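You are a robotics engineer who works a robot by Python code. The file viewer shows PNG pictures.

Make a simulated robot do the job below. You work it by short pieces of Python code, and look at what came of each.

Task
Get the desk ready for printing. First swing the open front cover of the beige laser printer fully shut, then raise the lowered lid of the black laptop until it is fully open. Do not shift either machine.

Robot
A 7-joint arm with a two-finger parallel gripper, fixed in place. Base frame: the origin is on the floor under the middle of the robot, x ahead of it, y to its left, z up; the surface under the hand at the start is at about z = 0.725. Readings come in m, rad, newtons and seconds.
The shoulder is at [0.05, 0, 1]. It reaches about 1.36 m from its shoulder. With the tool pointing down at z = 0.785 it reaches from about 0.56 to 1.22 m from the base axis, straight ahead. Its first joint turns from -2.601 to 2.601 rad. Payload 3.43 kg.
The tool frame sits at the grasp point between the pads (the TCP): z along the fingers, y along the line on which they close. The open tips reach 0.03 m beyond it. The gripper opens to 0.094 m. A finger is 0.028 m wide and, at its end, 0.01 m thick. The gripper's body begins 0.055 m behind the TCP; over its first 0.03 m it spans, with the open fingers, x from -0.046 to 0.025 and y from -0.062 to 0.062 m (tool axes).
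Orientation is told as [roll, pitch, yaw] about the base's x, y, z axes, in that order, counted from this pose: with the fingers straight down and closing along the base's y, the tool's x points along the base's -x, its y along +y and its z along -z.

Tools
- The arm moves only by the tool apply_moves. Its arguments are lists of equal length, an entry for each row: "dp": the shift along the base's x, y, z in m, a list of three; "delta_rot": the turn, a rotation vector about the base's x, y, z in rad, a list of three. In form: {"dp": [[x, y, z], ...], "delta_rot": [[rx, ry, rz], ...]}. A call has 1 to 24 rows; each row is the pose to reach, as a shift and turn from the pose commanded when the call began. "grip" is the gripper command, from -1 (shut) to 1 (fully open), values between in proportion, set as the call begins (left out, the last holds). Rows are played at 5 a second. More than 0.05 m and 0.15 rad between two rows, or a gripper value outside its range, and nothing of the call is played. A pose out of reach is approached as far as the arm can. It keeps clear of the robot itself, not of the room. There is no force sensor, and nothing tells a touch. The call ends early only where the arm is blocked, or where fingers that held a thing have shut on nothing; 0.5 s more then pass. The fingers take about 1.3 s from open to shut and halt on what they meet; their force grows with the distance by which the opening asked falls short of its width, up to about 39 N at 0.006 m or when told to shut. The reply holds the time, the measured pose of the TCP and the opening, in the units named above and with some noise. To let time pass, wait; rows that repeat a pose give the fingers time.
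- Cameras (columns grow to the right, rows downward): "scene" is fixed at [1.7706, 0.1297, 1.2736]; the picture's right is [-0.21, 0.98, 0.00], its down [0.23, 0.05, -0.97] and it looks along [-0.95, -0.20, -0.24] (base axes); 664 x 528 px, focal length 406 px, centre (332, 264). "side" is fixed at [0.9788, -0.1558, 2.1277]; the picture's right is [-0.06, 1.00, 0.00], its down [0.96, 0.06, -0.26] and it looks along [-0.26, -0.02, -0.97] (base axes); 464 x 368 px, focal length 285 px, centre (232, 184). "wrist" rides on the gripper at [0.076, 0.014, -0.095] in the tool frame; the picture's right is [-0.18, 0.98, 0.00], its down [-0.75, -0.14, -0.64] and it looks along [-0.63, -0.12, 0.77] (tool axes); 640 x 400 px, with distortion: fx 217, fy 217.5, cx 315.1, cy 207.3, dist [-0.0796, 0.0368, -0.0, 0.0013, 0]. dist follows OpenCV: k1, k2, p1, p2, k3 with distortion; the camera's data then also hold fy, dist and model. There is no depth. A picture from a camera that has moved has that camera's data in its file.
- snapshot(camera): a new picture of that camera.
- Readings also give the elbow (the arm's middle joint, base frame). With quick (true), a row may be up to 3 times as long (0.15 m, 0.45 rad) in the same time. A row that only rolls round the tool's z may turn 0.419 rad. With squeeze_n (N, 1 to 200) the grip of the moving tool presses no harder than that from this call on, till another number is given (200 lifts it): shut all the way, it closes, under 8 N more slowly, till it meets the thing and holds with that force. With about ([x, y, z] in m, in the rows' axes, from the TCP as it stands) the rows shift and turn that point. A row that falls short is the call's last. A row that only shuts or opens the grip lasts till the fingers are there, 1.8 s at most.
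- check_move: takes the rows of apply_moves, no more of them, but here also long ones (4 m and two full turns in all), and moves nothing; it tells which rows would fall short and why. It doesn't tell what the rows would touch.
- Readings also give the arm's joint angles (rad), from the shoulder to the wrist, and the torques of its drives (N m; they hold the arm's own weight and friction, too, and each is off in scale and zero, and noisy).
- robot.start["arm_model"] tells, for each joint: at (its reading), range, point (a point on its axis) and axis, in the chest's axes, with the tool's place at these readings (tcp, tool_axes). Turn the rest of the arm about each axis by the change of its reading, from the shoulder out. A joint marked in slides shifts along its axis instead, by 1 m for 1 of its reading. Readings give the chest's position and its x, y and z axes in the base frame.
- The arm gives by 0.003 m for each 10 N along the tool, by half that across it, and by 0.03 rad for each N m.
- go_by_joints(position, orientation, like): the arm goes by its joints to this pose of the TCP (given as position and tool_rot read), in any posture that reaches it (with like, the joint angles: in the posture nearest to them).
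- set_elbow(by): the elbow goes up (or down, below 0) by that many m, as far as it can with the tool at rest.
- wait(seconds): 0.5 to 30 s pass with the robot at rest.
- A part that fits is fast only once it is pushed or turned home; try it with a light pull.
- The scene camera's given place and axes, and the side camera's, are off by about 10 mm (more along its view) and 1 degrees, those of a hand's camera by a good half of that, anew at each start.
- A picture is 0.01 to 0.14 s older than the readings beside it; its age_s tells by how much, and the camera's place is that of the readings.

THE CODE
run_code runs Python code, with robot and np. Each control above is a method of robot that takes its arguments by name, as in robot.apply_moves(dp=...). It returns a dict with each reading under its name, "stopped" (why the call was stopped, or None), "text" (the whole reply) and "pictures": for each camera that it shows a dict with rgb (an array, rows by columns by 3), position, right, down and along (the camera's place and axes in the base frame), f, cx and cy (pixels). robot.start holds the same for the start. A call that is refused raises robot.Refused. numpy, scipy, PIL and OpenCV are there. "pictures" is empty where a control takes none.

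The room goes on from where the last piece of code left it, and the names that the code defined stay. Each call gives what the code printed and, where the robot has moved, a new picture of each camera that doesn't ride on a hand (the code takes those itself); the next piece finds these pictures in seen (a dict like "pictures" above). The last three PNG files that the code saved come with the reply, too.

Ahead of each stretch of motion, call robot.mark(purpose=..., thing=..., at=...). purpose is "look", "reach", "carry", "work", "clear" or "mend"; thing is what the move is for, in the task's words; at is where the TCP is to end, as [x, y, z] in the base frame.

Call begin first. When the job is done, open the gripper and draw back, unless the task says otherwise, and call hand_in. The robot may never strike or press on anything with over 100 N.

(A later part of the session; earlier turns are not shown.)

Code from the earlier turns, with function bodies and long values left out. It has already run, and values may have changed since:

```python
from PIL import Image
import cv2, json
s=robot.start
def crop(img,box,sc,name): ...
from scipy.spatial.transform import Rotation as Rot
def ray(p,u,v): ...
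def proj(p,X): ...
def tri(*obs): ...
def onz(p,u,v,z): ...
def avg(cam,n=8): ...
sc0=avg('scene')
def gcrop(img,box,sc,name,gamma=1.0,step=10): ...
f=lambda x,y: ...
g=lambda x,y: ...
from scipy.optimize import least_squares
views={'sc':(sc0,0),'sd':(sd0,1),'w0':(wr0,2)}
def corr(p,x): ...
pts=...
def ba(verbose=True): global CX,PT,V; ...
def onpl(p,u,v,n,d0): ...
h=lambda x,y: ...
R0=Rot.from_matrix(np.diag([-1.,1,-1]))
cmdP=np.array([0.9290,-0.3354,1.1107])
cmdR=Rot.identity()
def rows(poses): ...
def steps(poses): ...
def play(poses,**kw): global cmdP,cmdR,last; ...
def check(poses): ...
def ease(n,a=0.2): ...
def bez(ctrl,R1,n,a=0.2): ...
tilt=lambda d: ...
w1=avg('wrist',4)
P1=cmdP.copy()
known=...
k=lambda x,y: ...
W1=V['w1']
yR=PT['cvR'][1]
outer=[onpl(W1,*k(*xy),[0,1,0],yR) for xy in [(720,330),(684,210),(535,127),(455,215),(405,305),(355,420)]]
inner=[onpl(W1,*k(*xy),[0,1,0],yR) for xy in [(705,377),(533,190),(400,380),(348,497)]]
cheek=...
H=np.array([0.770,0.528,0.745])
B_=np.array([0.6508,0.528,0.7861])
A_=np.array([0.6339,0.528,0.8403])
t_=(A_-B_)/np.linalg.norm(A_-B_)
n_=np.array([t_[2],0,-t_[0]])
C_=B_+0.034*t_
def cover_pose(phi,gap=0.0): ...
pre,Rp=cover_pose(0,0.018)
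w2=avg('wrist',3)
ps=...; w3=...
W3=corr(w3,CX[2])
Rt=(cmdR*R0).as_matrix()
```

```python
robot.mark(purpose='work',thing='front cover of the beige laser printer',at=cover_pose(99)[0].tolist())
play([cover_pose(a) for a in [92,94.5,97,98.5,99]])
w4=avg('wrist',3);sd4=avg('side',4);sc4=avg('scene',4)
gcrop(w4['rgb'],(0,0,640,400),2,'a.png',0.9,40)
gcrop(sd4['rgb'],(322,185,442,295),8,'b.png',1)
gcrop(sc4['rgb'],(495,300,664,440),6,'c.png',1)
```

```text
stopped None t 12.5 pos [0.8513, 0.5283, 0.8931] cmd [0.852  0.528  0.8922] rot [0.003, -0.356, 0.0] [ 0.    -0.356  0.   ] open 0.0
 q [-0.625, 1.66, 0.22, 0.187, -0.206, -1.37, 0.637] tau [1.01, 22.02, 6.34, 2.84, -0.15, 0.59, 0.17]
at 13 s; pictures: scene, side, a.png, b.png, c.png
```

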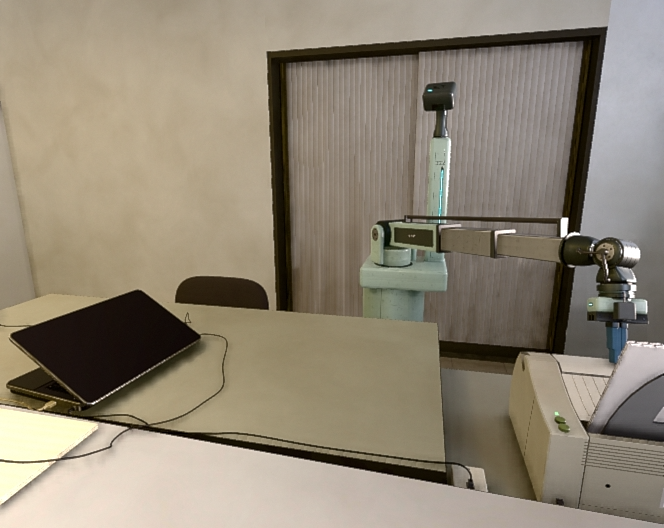

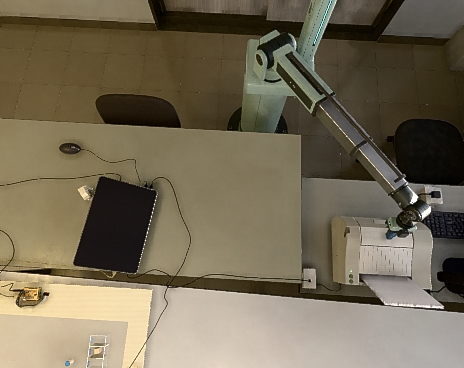

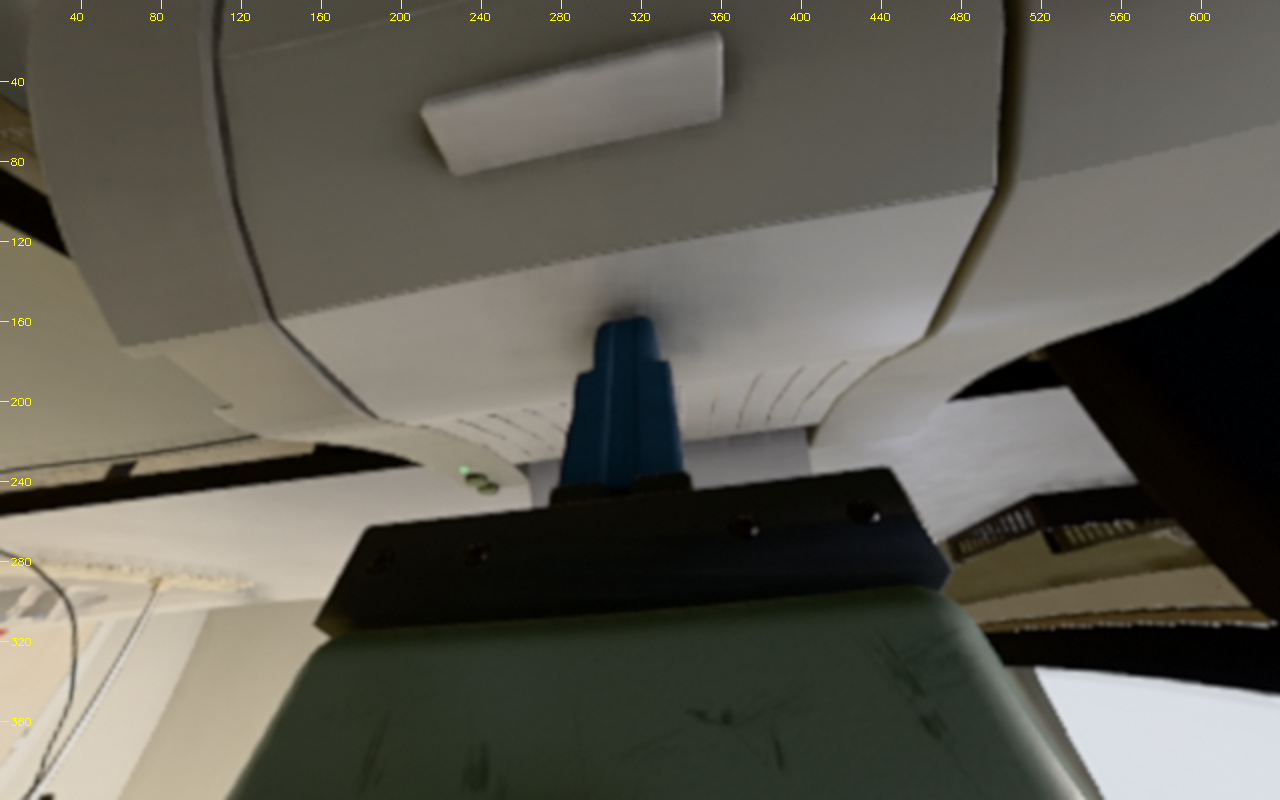

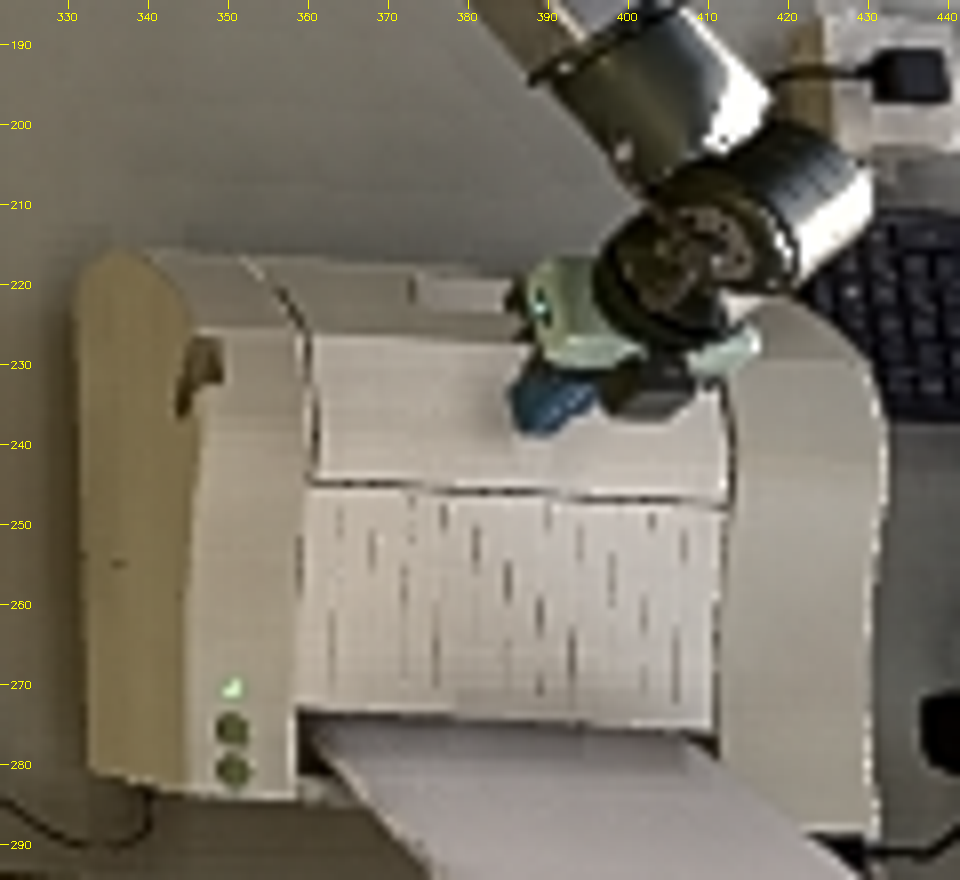

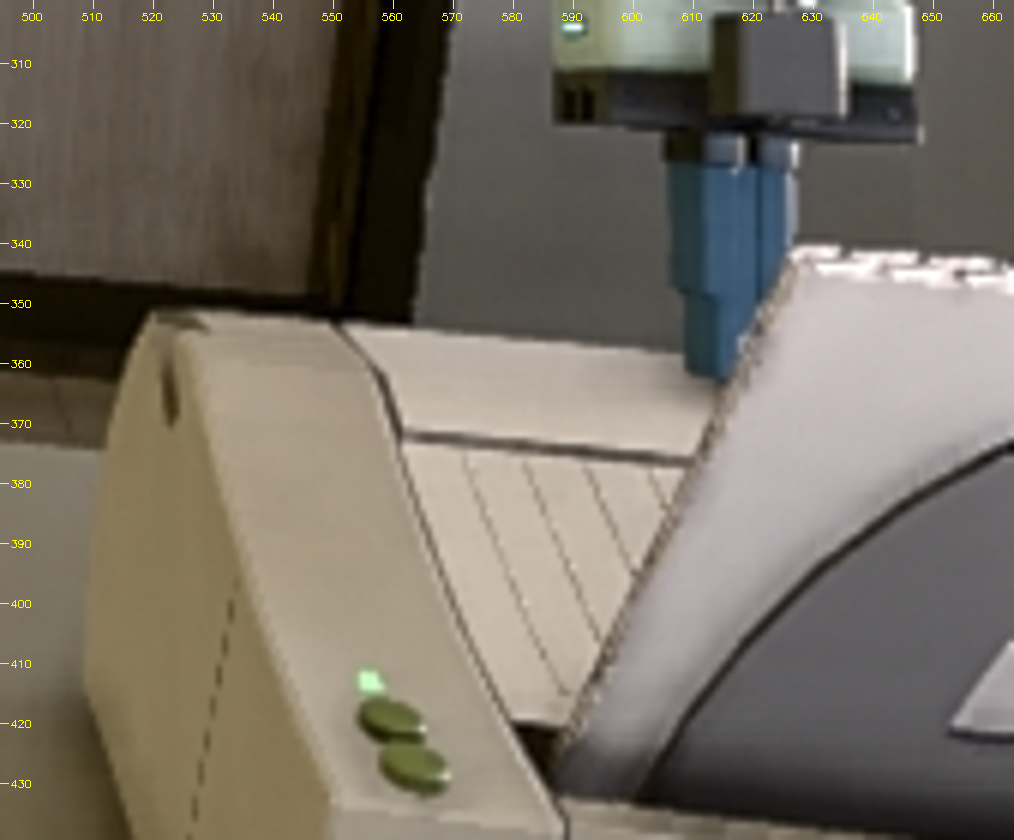

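```python
a_=(PT['lff']-PT['lfn'])+(PT['lhf']-PT['lhn']);a_[2]=0;a_/=np.linalg.norm(a_)
ez=np.array([0,0,1.]);fr=np.cross(a_,ez)   # towards the laptop's front
print(a_,fr)
dfar=PT['lhf']@a_
for n,uv in [('base front far top',(5,384)),('base front far bottom',(10,391)),('base rear',(80,403)),('base rear bottom',(82,410)),('lid inner tip',(8,338.5))]:
    X=onpl(V['sc'],*uv,a_,dfar);print(n,X,(X-PT['lhf'])@fr)
rear=(PT['lhn']+PT['lhf'])/2;edge=(PT['lfn']+PT['lff'])/2
def U(th): t=np.radians(th);return fr*np.cos(t)+ez*np.sin(t)
def N(th): t=np.radians(th);return -fr*np.sin(t)+ez*np.cos(t)
th0=np.degrees(np.arctan2((edge-rear)[2],(edge-rear)@fr));print(th0,np.linalg.norm(edge-rear),rear,edge)
HL=rear+U(th0)*0.006-N(th0)*0.008
LL=(edge-HL)@U(th0)
al=np.radians(55)
def lid_pose(th,rad=None,off=0.0,sa=-0.02,back=0.0):
    rad=LL-0.004 if rad is None else rad
    z=-np.sin(al)*U(th)+np.cos(al)*a_;x=-(np.cos(al)*U(th)+np.sin(al)*a_);y=np.cross(z,x)
    R=Rot.from_matrix(np.stack([x,y,z],1))*R0.inv()
    return HL+U(th)*rad+N(th)*off+a_*sa-z*back,R
am=s['arm_model']
def fk(q):
    T=np.eye(4)
    for i in range(7):
        d=q[i]-am['at'][i];ax=np.array(am['axis'][i]);ax=ax/np.linalg.norm(ax);p=np.array(am['point'][i]);M=np.eye(4)
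        if am['slides'][i]: M[:3,3]=ax*d
        else:
            Rm=Rot.from_rotvec(ax*d).as_matrix();M[:3,:3]=Rm;M[:3,3]=p-Rm@p
        T=T@M
    return T[:3,:3]@am['tcp']+T[:3,3]+[0,0,1],T[:3,:3]@np.array(am['tool_axes']).T
def ik(p,R,q0):
    Rt=(R*R0).as_matrix()
    def r(q):
        P,M=fk(q);return np.r_[P-p,Rot.from_matrix(M@Rt.T).as_rotvec(),q[2]-q[3]]
    return least_squares(r,q0).x
preL,RL=lid_pose(th0,back=0.085,off=0.003)
print(preL,RL.as_euler('xyz'))
psL=bez([[0.80,0.53,1.10],[0.85,0.0,1.08],[0.80,-0.55,1.10],[0.735,-0.86,1.03],preL],RL,40,0.1)
q=np.array(last['joint angles'])
for p,R in psL[::2]+[psL[-1]]+[lid_pose(t,off=0.025) for t in range(30,151,15)]:
    q=ik(p,R,q);print(p.round(3),q.round(2))
print(steps(psL))
```

```text
[ 0.9926778  -0.12079235  0.        ] [-0.12079235 -0.9926778   0.        ]
base front far top [ 1.0524 -0.8558  0.7532] 0.27613981245250596
base front far bottom [ 1.054  -0.8425  0.7369] 0.26274392999567087
base rear [ 1.0823 -0.6096  0.7533] 0.028130847625303563
base rear bottom [ 1.0827 -0.6069  0.7363] 0.025402300633735556
lid inner tip [ 1.0579 -0.8103  0.8793] 0.23030861477505968
29.808633680959066 0.2671964967824446 [ 0.89051225 -0.55671934  0.75702867] [ 0.86161589 -0.78675582  0.88985256]
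[ 0.78707815 -0.83755444  0.91813806] [ 1.13201162 -0.2891395  -0.66705036]
[0.851 0.528 0.897] [-0.62  1.66  0.2   0.2  -0.21 -1.37  0.64]
[0.842 0.517 0.936] [-0.62  1.71  0.2   0.2  -0.19 -1.39  0.63]
[0.832 0.462 0.988] [-0.56  1.77  0.18  0.18 -0.14 -1.41  0.6 ]
[0.828 0.386 1.019] [-0.48  1.82  0.16  0.16 -0.07 -1.41  0.53]
[0.825 0.305 1.039] [-0.37  1.86  0.14  0.14  0.01 -1.4   0.46]
[0.823 0.223 1.051] [-0.26  1.88  0.12  0.12  0.1  -1.4   0.37]
[0.821 0.141 1.06 ] [-0.13  1.9   0.11  0.11  0.2  -1.4   0.28]
[0.819 0.058 1.066] [ 0.    1.9   0.11  0.11  0.31 -1.41  0.18]
[ 0.816 -0.024  1.07 ] [ 0.14  1.9   0.11  0.11  0.42 -1.43  0.09]
[ 0.813 -0.107  1.071] [ 0.27  1.89  0.11  0.11  0.52 -1.46 -0.  ]
[ 0.809 -0.19   1.071] [ 0.39  1.87  0.12  0.12  0.62 -1.5  -0.08]
[ 0.804 -0.273  1.07 ] [ 0.51  1.85  0.14  0.14  0.71 -1.54 -0.16]
[ 0.799 -0.355  1.066] [ 0.61  1.82  0.15  0.15  0.79 -1.58 -0.22]
[ 0.794 -0.438  1.061] [ 0.71  1.8   0.18  0.18  0.86 -1.62 -0.26]
[ 0.788 -0.52   1.053] [ 0.79  1.76  0.2   0.2   0.93 -1.67 -0.3 ]
[ 0.781 -0.602  1.041] [ 0.86  1.73  0.23  0.23  0.98 -1.7  -0.33]
[ 0.775 -0.683  1.026] [ 0.93  1.7   0.26  0.26  1.03 -1.74 -0.35]
[ 0.771 -0.762  1.001] [ 0.98  1.66  0.28  0.28  1.08 -1.77 -0.37]
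[ 0.773 -0.826  0.959] [ 1.01  1.61  0.31  0.31  1.12 -1.78 -0.39]
[ 0.785 -0.838  0.923] [ 1.01  1.58  0.32  0.32  1.14 -1.77 -0.4 ]
[ 0.787 -0.838  0.918] [ 1.01  1.57  0.32  0.32  1.14 -1.76 -0.4 ]
[ 0.844 -0.772  0.903] [ 0.94  1.56  0.31  0.31  1.14 -1.69 -0.39]
[ 0.85  -0.726  0.953] [ 0.89  1.63  0.28  0.28  0.95 -1.6  -0.46]
[ 0.857 -0.67   0.988] [ 0.82  1.7   0.26  0.26  0.76 -1.49 -0.51]
[ 0.864 -0.606  1.008] [ 0.74  1.75  0.23  0.23  0.54 -1.37 -0.54]
[ 0.873 -0.539  1.01 ] [ 0.64  1.77  0.2   0.2   0.3  -1.23 -0.54]
[ 0.881 -0.473  0.995] [ 0.52  1.75  0.17  0.17  0.03 -1.1  -0.49]
[ 0.888 -0.414  0.963] [ 0.41  1.7   0.15  0.15 -0.28 -0.97 -0.39]
[ 0.894 -0.365  0.917] [ 0.31  1.61  0.14  0.14 -0.65 -0.87 -0.21]
[ 0.898 -0.33   0.86 ] [ 0.23  1.5   0.14  0.14 -1.06 -0.83  0.02]
(np.float64(0.04143206612429246), 0.030534314495966206)
at 13 s; pictures: none, as the robot has not moved
```

```python
fine=[(cmdP.copy(),cmdR)]+bez([[0.80,0.53,1.10],[0.85,0.0,1.08],[0.80,-0.55,1.10],[0.735,-0.86,1.03],preL],RL,1000,1e-4)
sp=0.38
p1=[fine[int(round(e*sp*1000))] for e in ease(16,0.17)]
p2=[fine[int(round((sp+e*(1-sp))*1000))] for e in ease(24,0.15)]
check(p1)
robot.mark(purpose='clear',thing='front cover of the beige laser printer',at=p1[-1][0].tolist())
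play(p1)
sc5=avg('scene',3)
gcrop(sc5['rgb'],(495,300,664,440),6,'c.png',1)
if last['stopped'] is None:
    check(p2)
    robot.mark(purpose='reach',thing='lid of the black laptop',at=lid_pose(th0)[0].tolist())
    play(p2,grip=0.1)
    w6=avg('wrist',4);sd6=avg('side',6);sc6=avg('scene',6);P6=cmdP.copy();R6=cmdR
    gcrop(w6['rgb'],(0,0,640,400),2,'a.png',0.7,40)
    gcrop(sc6['rgb'],(0,220,220,425),5,'b.png',0.6)
```

```text
every row is in reach (np.float64(0.04325102764401295), 0.03188101243503219)
stopped None t 16.2 pos [0.8175, 0.0304, 1.0682] cmd [0.818  0.0302 1.0676] rot [0.44, -0.415, -0.266] [ 0.435 -0.417 -0.26 ] open 0.0
 q [0.047, 1.904, 0.122, 0.093, 0.346, -1.417, 0.155] tau [0.31, 18.25, 15.73, 6.2, 0.49, 0.53, 0.17]
every row is in reach (np.float64(0.046237200490785016), 0.03407970294779312)
stopped None t 21.3 pos [0.7863, -0.8383, 0.9183] cmd [ 0.7871 -0.8376  0.9181] rot [1.131, -0.291, -0.662] [ 1.132 -0.289 -0.667] open 0.052
 q [1.011, 1.571, 0.33, 0.309, 1.143, -1.765, -0.408] tau [0.48, 29.65, -0.21, -0.4, 1.2, 0.17, 0.11]
at 21 s; pictures: scene, side, c.png, a.png, b.png
```

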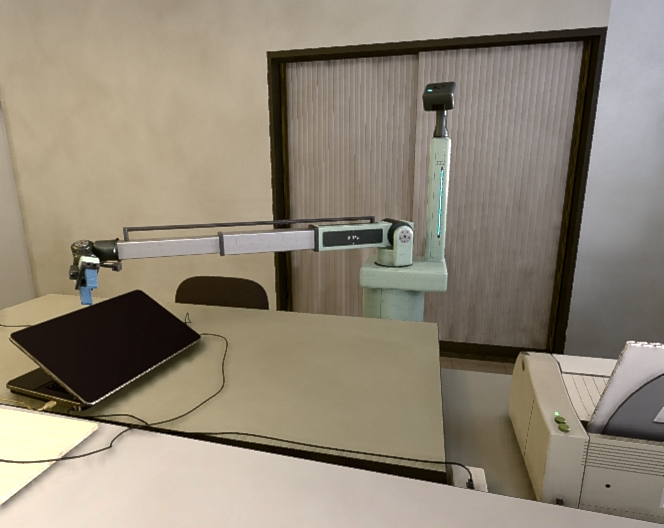

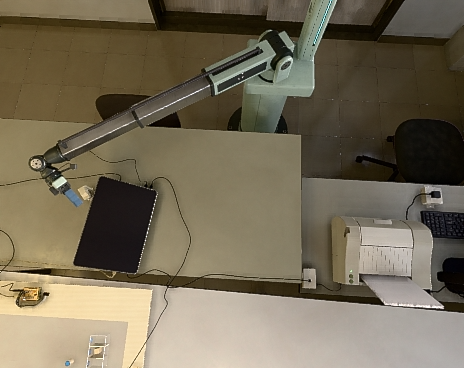

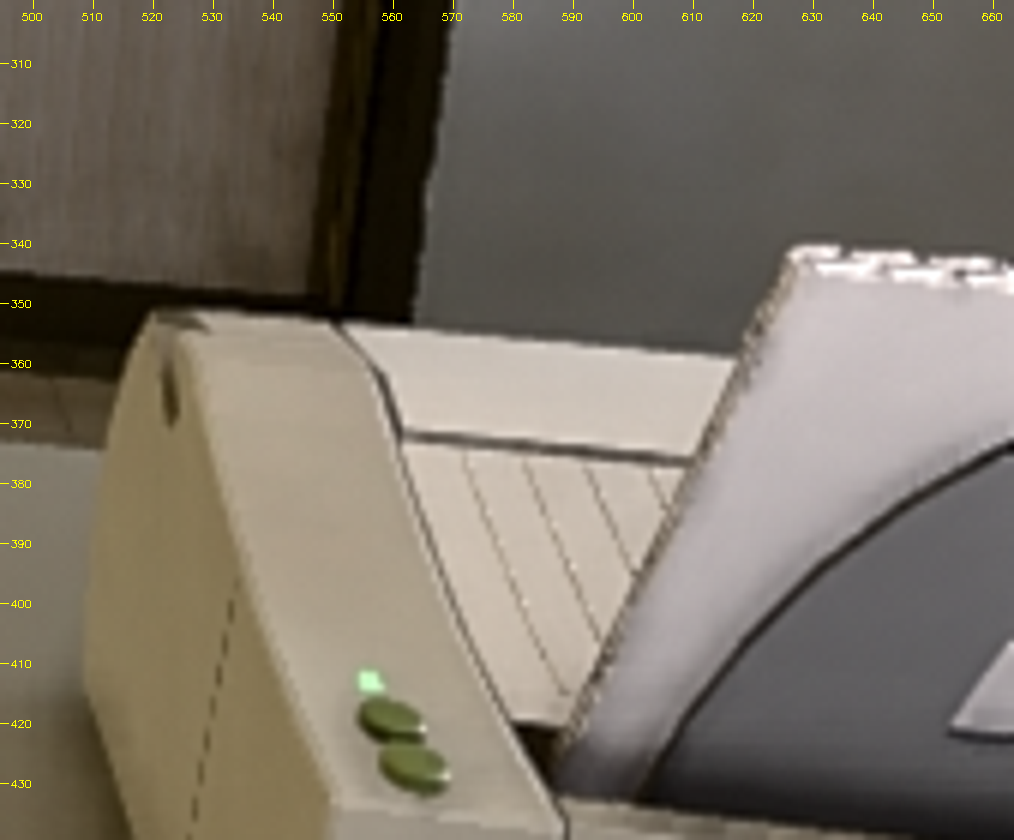

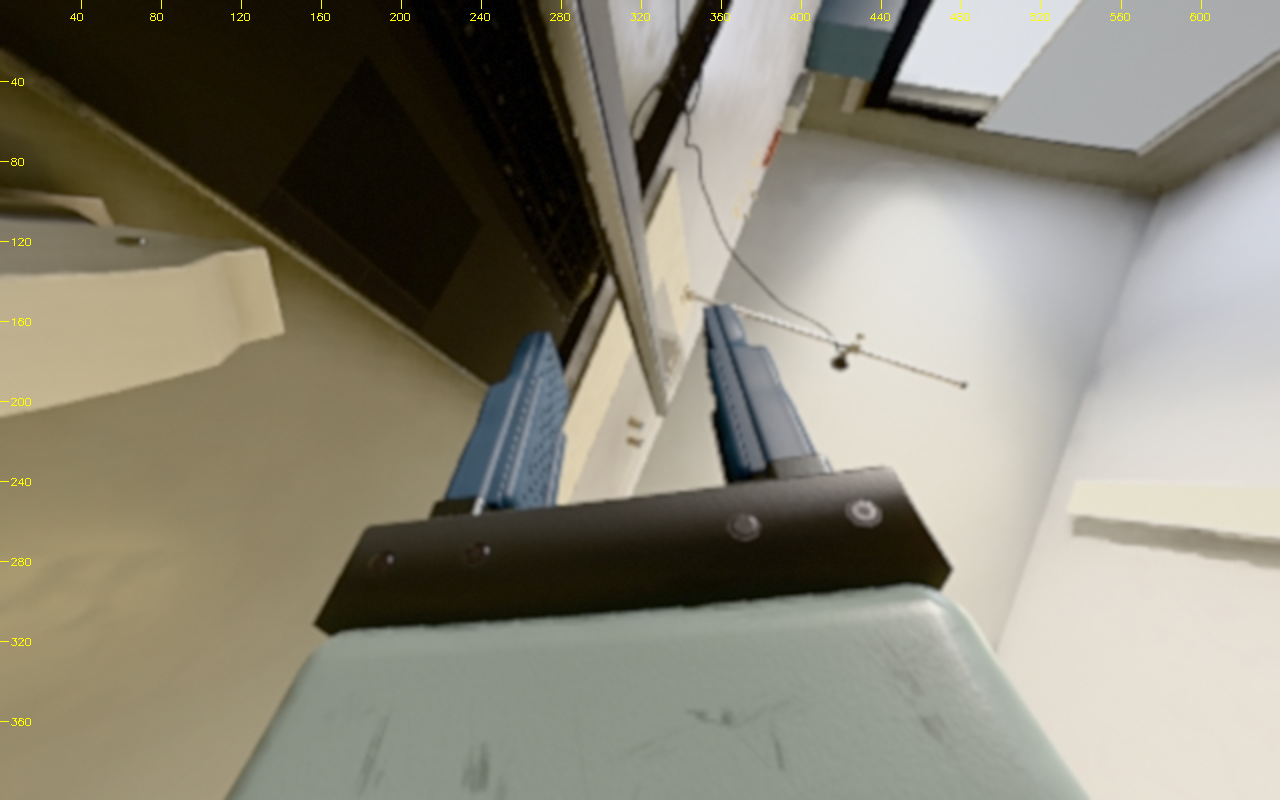

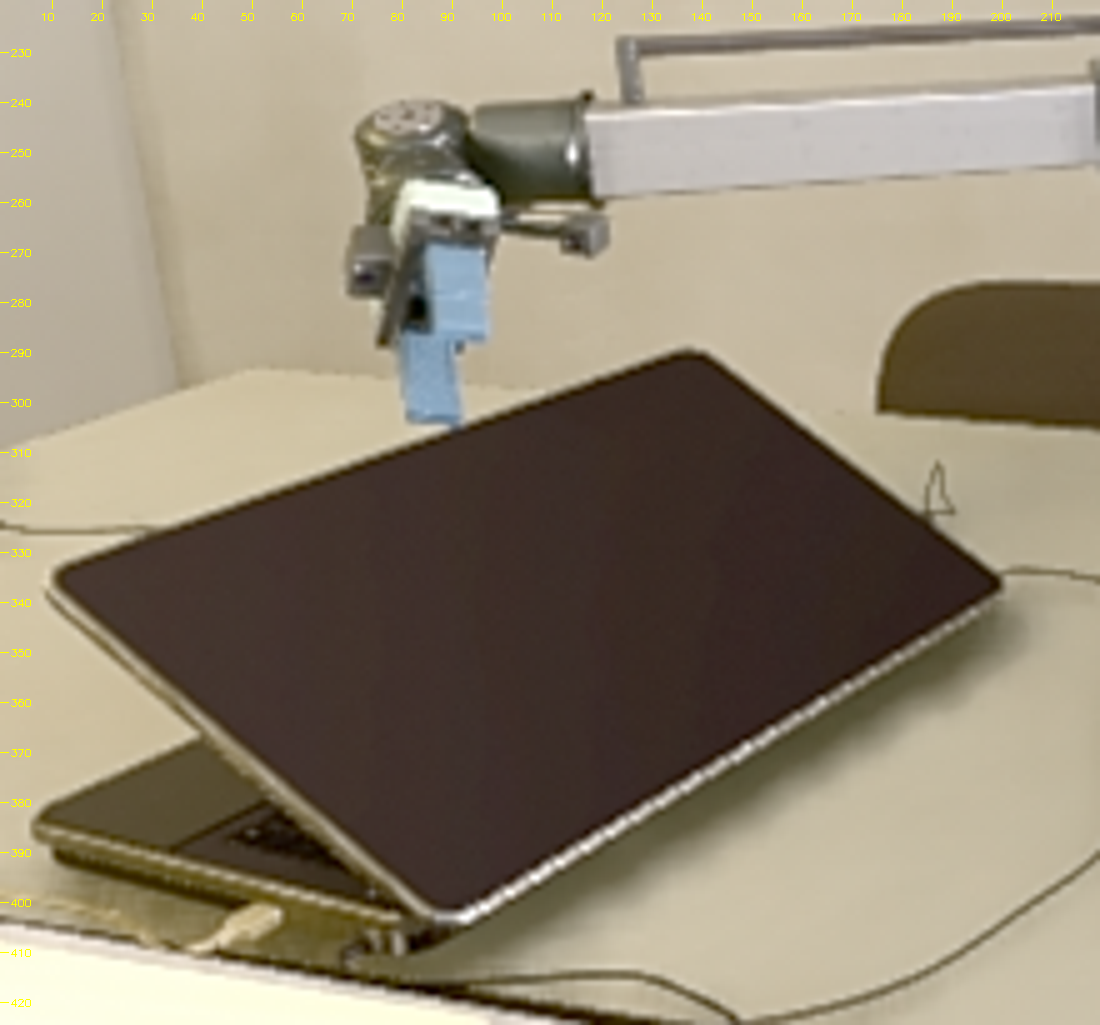

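```python
W6=corr(w6,CX[2])
im=gcrop(w6['rgb'],(180,0,420,240),4.5,None,0.6,20)
for off,col in((0,(255,0,0)),(-0.009,(0,255,0))):
    for u,v in proj(W6,[edge+a_*t+N(th0)*off for t in np.linspace(-0.1,0.197,12)]):
        cv2.circle(im,(int((u-180+.5)*4.5),int((v+.5)*4.5)),3,col,-1)
for u,v in proj(W6,[PT['lhf'],PT['board'],PT['kink']]): cv2.circle(im,(int((u-180+.5)*4.5),int((v+.5)*4.5)),3,(0,0,255),-1)
Image.fromarray(im).save('a.png')
gcrop(sd6['rgb'],(20,145,120,235),10,'b.png',0.8)
print(tri((W6,142,165),(V['sd'],84,199)),tri((W6,134,124),(V['sd'],88.5,195)))
Rt=(R6*R0).as_matrix()
for X in [P6+Rt@[0,0.031,0.03],P6+Rt@[0,-0.031,0.03],P6+Rt@[0,0,-0.2]]:
    print(proj(V['sc'],X),proj(V['sd'],X))
gcrop(sc0['rgb'],(55,380,115,420),18,'c.png',0.5,5)
```

```text
(array([ 0.7644, -0.8589,  0.8031]), [0.0002, 0.0002]) (array([ 0.7453, -0.8377,  0.81  ]), [0.0002, 0.0002])
[[ 91.10077287 286.6382636 ]] [[ 80.04574307 204.02375008]]
[[ 85.85562574 303.25753493]] [[ 79.52027798 204.95422161]]
[[ 82.88077418 251.14746151]] [[ 39.88468642 162.71879274]]
at 21 s; pictures: a.png, b.png, c.png
```

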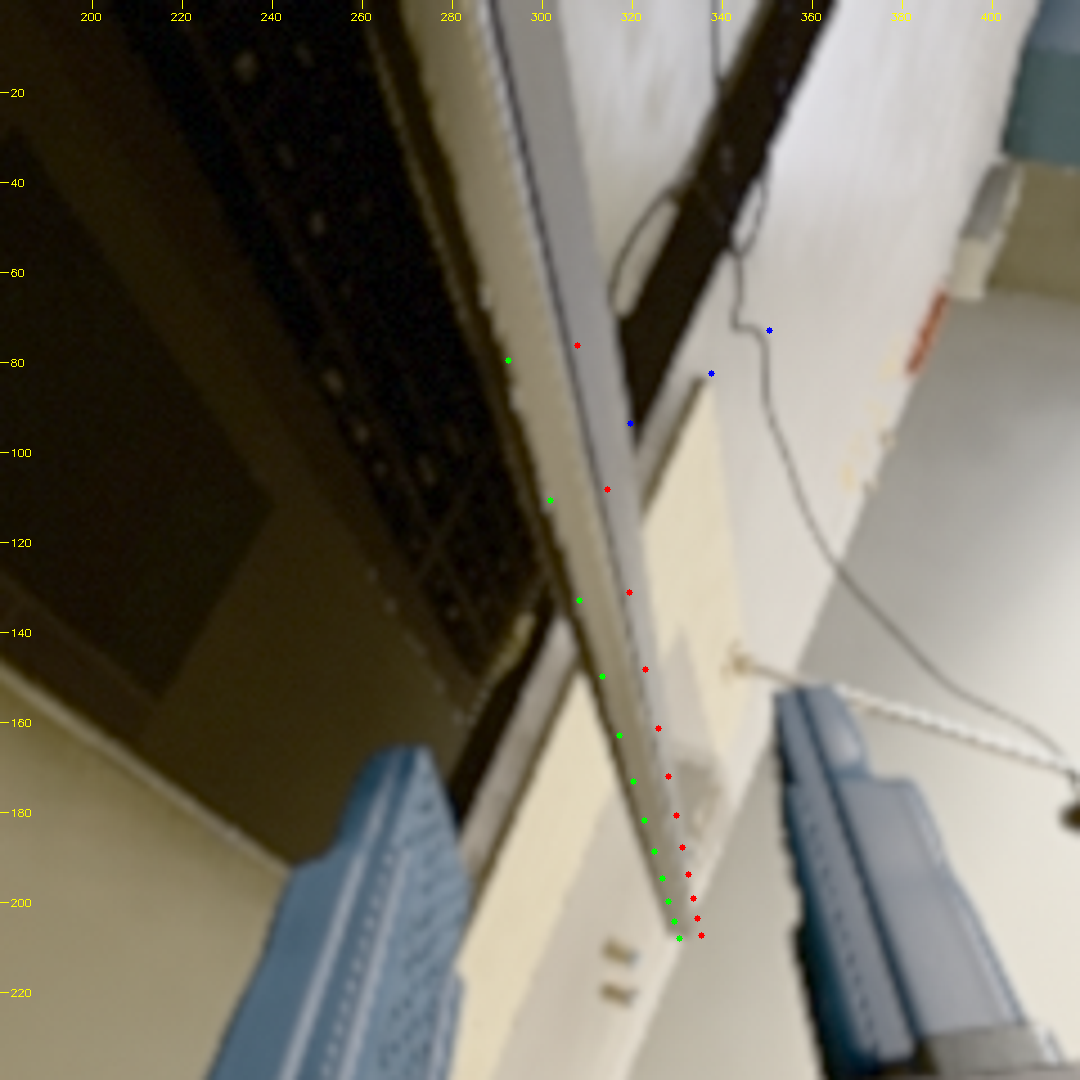

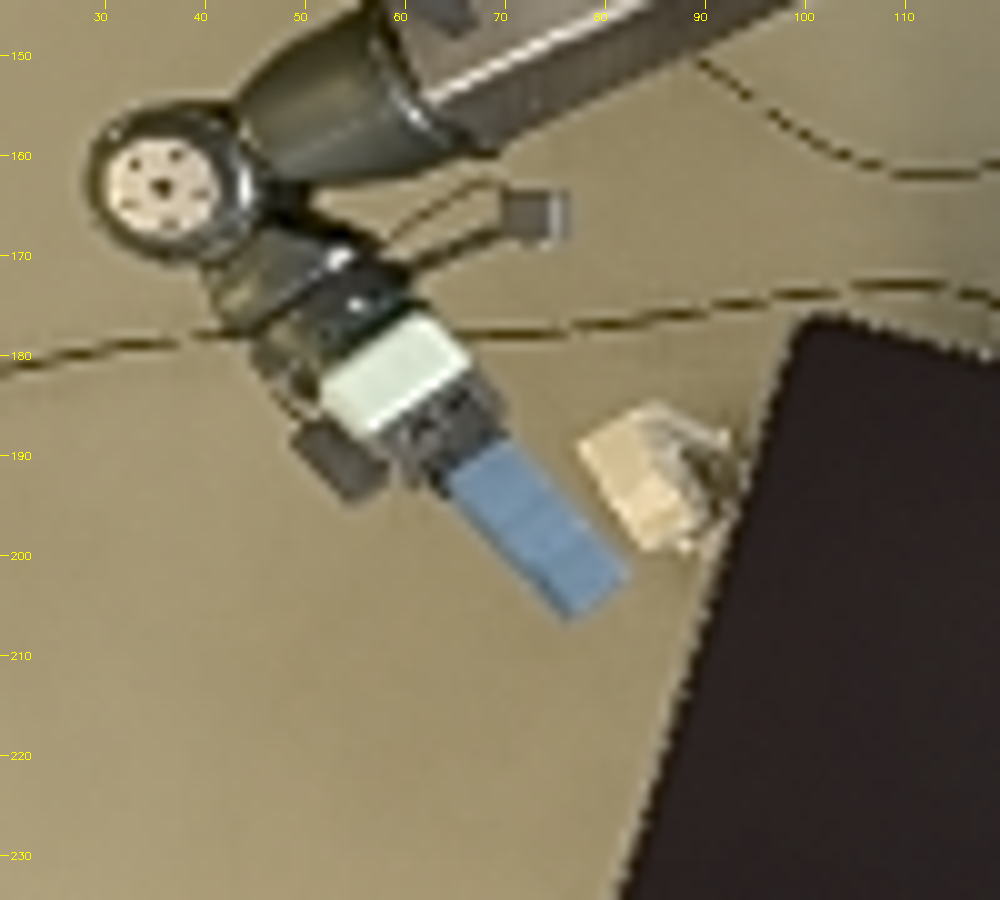

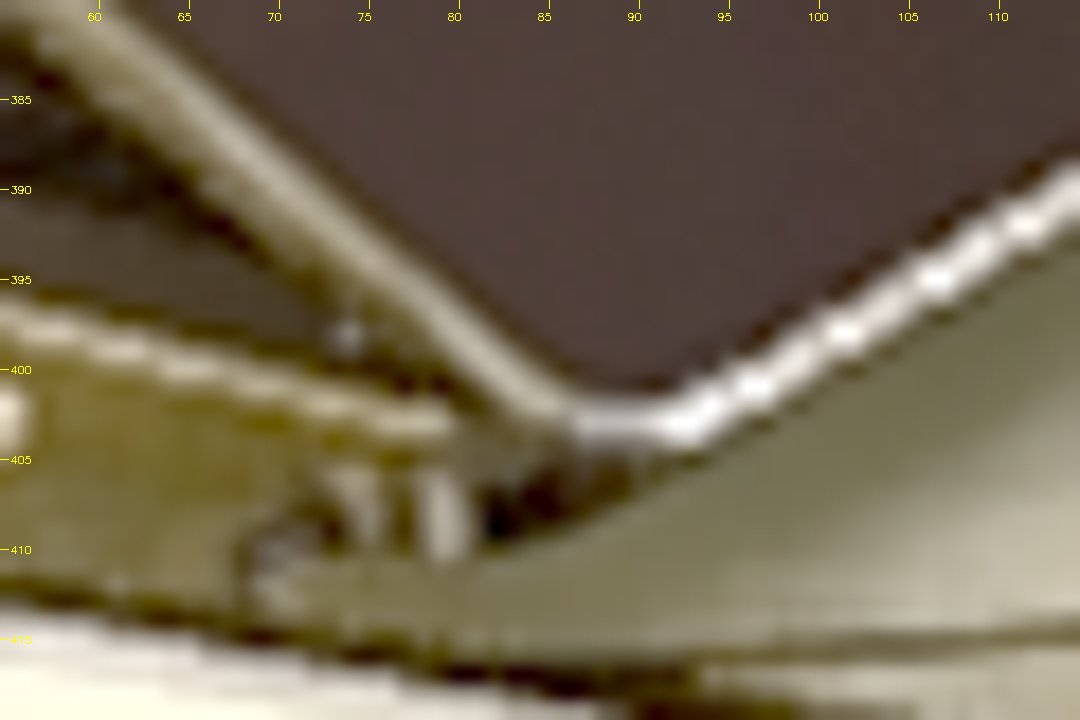

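```python
rad=LL-0.009
pin=[lid_pose(th0,rad=LL-0.004-0.005*e,off=0.003+0.008*e,back=0.085*(1-e)) for e in ease(6,0.3)]
check(pin)
robot.mark(purpose='reach',thing='lid of the black laptop',at=pin[-1][0].tolist())
play(pin)
w7=avg('wrist',2);gcrop(w7['rgb'],(0,0,640,400),1.5,'c.png',0.7,40)
if last['stopped'] is None:
    ps=[]
    for e in ease(20,0.2):
        t=th0-3+(90-th0+3)*e
        ps.append(lid_pose(max(t,th0),rad=rad-0.002*e,off=0.024-0.013*max(0,th0-t)/3))
    check(ps)
    robot.mark(purpose='work',thing='lid of the black laptop',at=ps[-1][0].tolist())
    play(ps)
    w8=avg('wrist',4);sd8=avg('side',6);sc8=avg('scene',6)
    gcrop(w8['rgb'],(0,0,640,400),2,'a.png',0.7,40)
    gcrop(sc8['rgb'],(0,220,240,425),5,'b.png',0.6)
```

```text
every row is in reach (np.float64(0.02130956269967951), 1.2719202621569003e-16)
stopped None t 22.9 pos [0.8448, -0.7752, 0.8877] cmd [ 0.8438 -0.7752  0.888 ] rot [1.131, -0.291, -0.662] [ 1.132 -0.289 -0.667] open 0.052
 q [0.937, 1.543, 0.321, 0.3, 1.143, -1.686, -0.401] tau [0.78, 29.38, -1.35, -0.88, 1.34, 0.07, 0.16]
every row is in reach (np.float64(0.017450010806045826), 0.06893108756881985)
stopped None t 27.2 pos [0.8738, -0.5401, 1.0032] cmd [ 0.8724 -0.5396  1.0033] rot [0.001, -0.61, -0.12] [ 0.    -0.611 -0.121] open 0.0523
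 q [0.641, 1.758, 0.209, 0.19, 0.307, -1.229, -0.545] tau [-4.27, 24.7, 6.87, 2.17, 1.31, 0.41, 0.15]
at 27 s; pictures: scene, side, c.png, a.png, b.png
```

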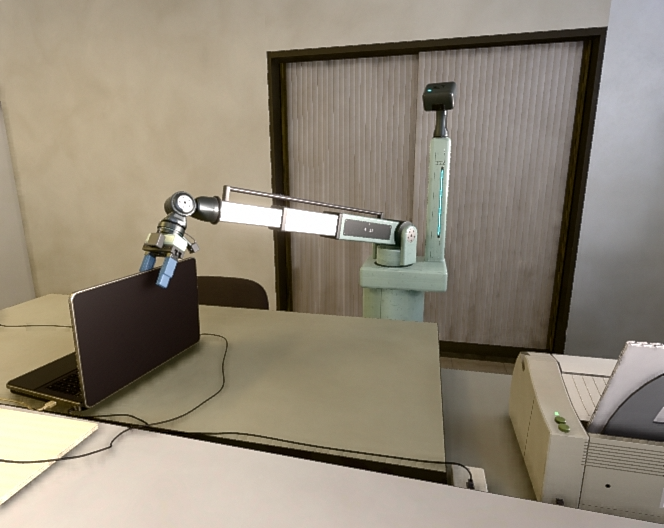

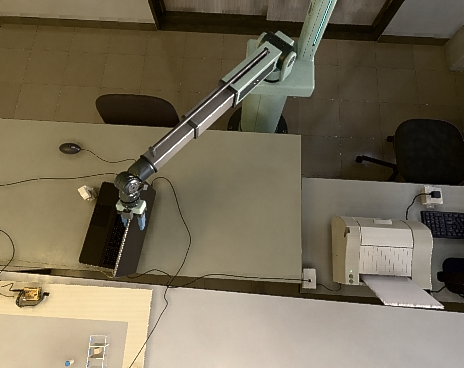

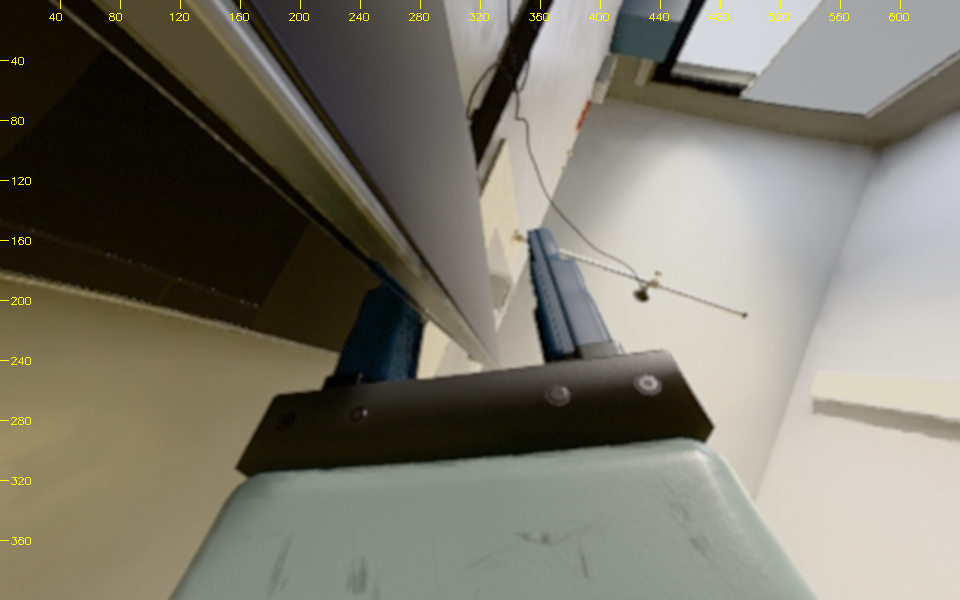

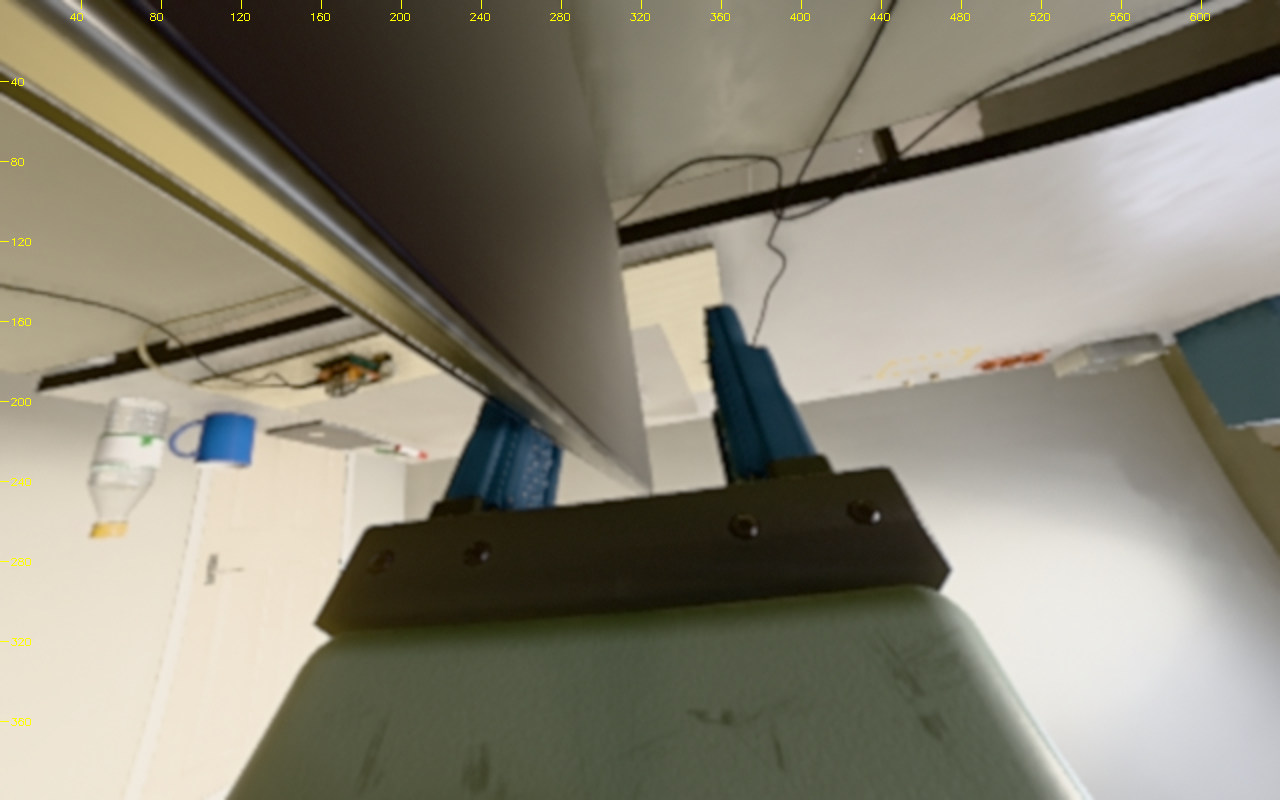

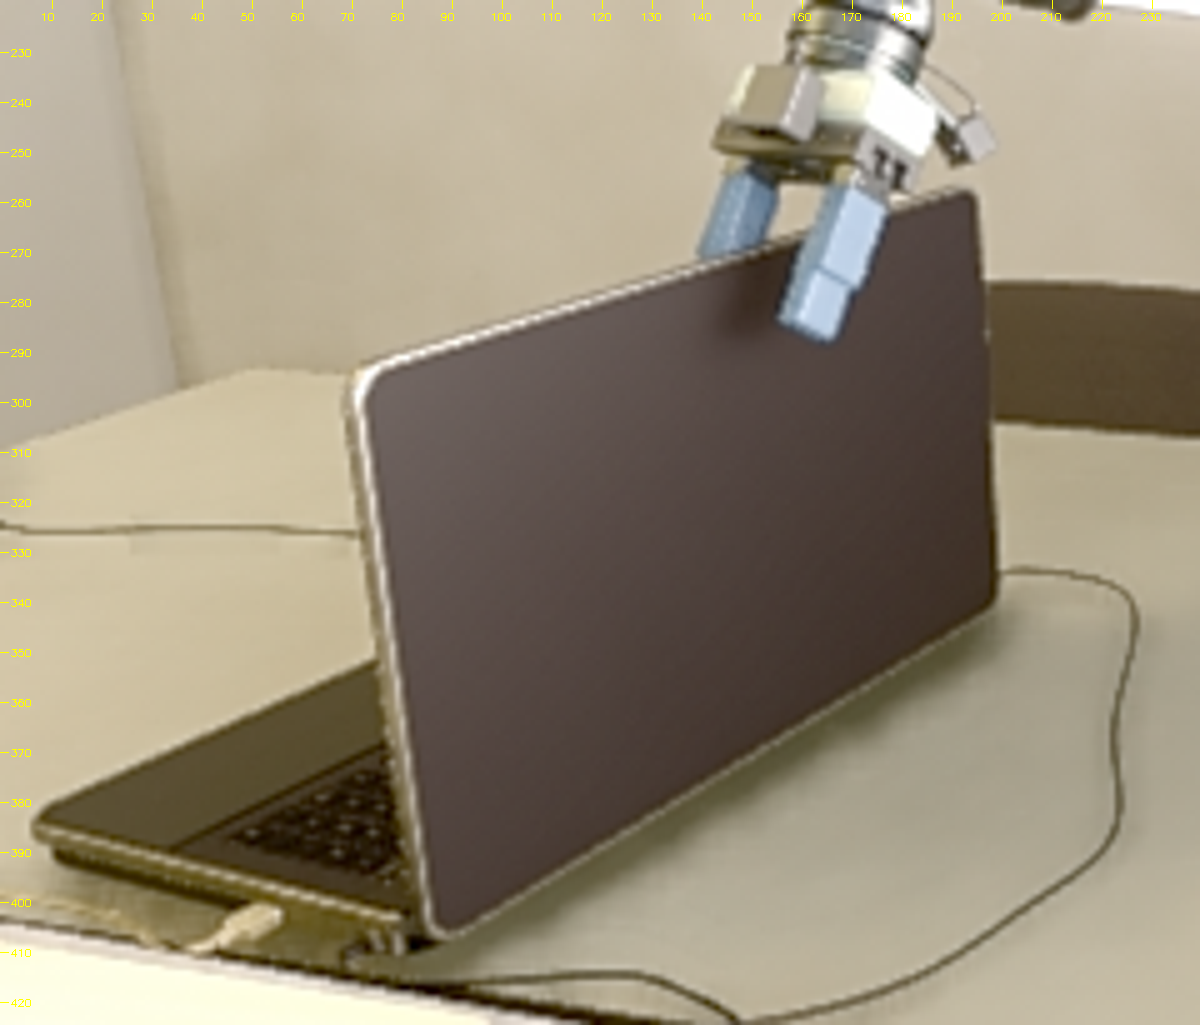

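```python
for n,uv in [('top far outer',(72,292.5)),('bottom far outer',(87.3,409))]:
    X=onpl(V['sc'],*uv,a_,dfar);print(n,X,(X-PT['lhf'])@fr)
print('HL',(HL-PT['lhf'])@fr,HL[2],LL)
def gray(p): 
    g=np.asarray(p['rgb'],np.float32).mean(2);return np.sqrt(g).astype(np.float32)
def shift(ref,cur,box):
    x0,y0,x1,y1=box;T=gray(ref)[y0:y1,x0:x1];I=gray(cur)
    X0=max(0,x0-12);Y0=y0-15
    m=cv2.matchTemplate(I[Y0:y1+15,X0:x1+12],T,cv2.TM_CCOEFF_NORMED);_,_,_,loc=cv2.minMaxLoc(m)
    W=np.array([[1,0,X0+loc[0]],[0,1,Y0+loc[1]]],np.float32)
    try: cc,W=cv2.findTransformECC(T,I,W,cv2.MOTION_TRANSLATION,(3,100,1e-6),None,1)
    except cv2.error: cc=0
    return np.array([W[0,2]-x0,W[1,2]-y0]).round(2),round(cc,3)
bx=(2,375,30,396)
print(shift(sc0,sc8,bx),shift(sc0,sc6,bx),shift(sc8,avg('scene',4),bx))
bs=(74,250,96,268)
print(shift(sd8,avg('side',4),bs))
gcrop(sd8['rgb'],(60,160,190,290),8,'a.png',0.6)
```

```text
top far outer [ 1.086  -0.5796  1.0151] -0.0020964179727322105
bottom far outer [ 1.0848 -0.5898  0.7425] 0.008173846374044775
HL 0.007986865664110412 0.7530697741806117 0.2611949873507802
(array([ 0.01, -0.  ], dtype=float32), 1.0) (array([ 0., -0.], dtype=float32), 1.0) (array([0., 0.], dtype=float32), 1.0)
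(array([0., 0.], dtype=float32), 1.0)
at 27 s; pictures: a.png
```

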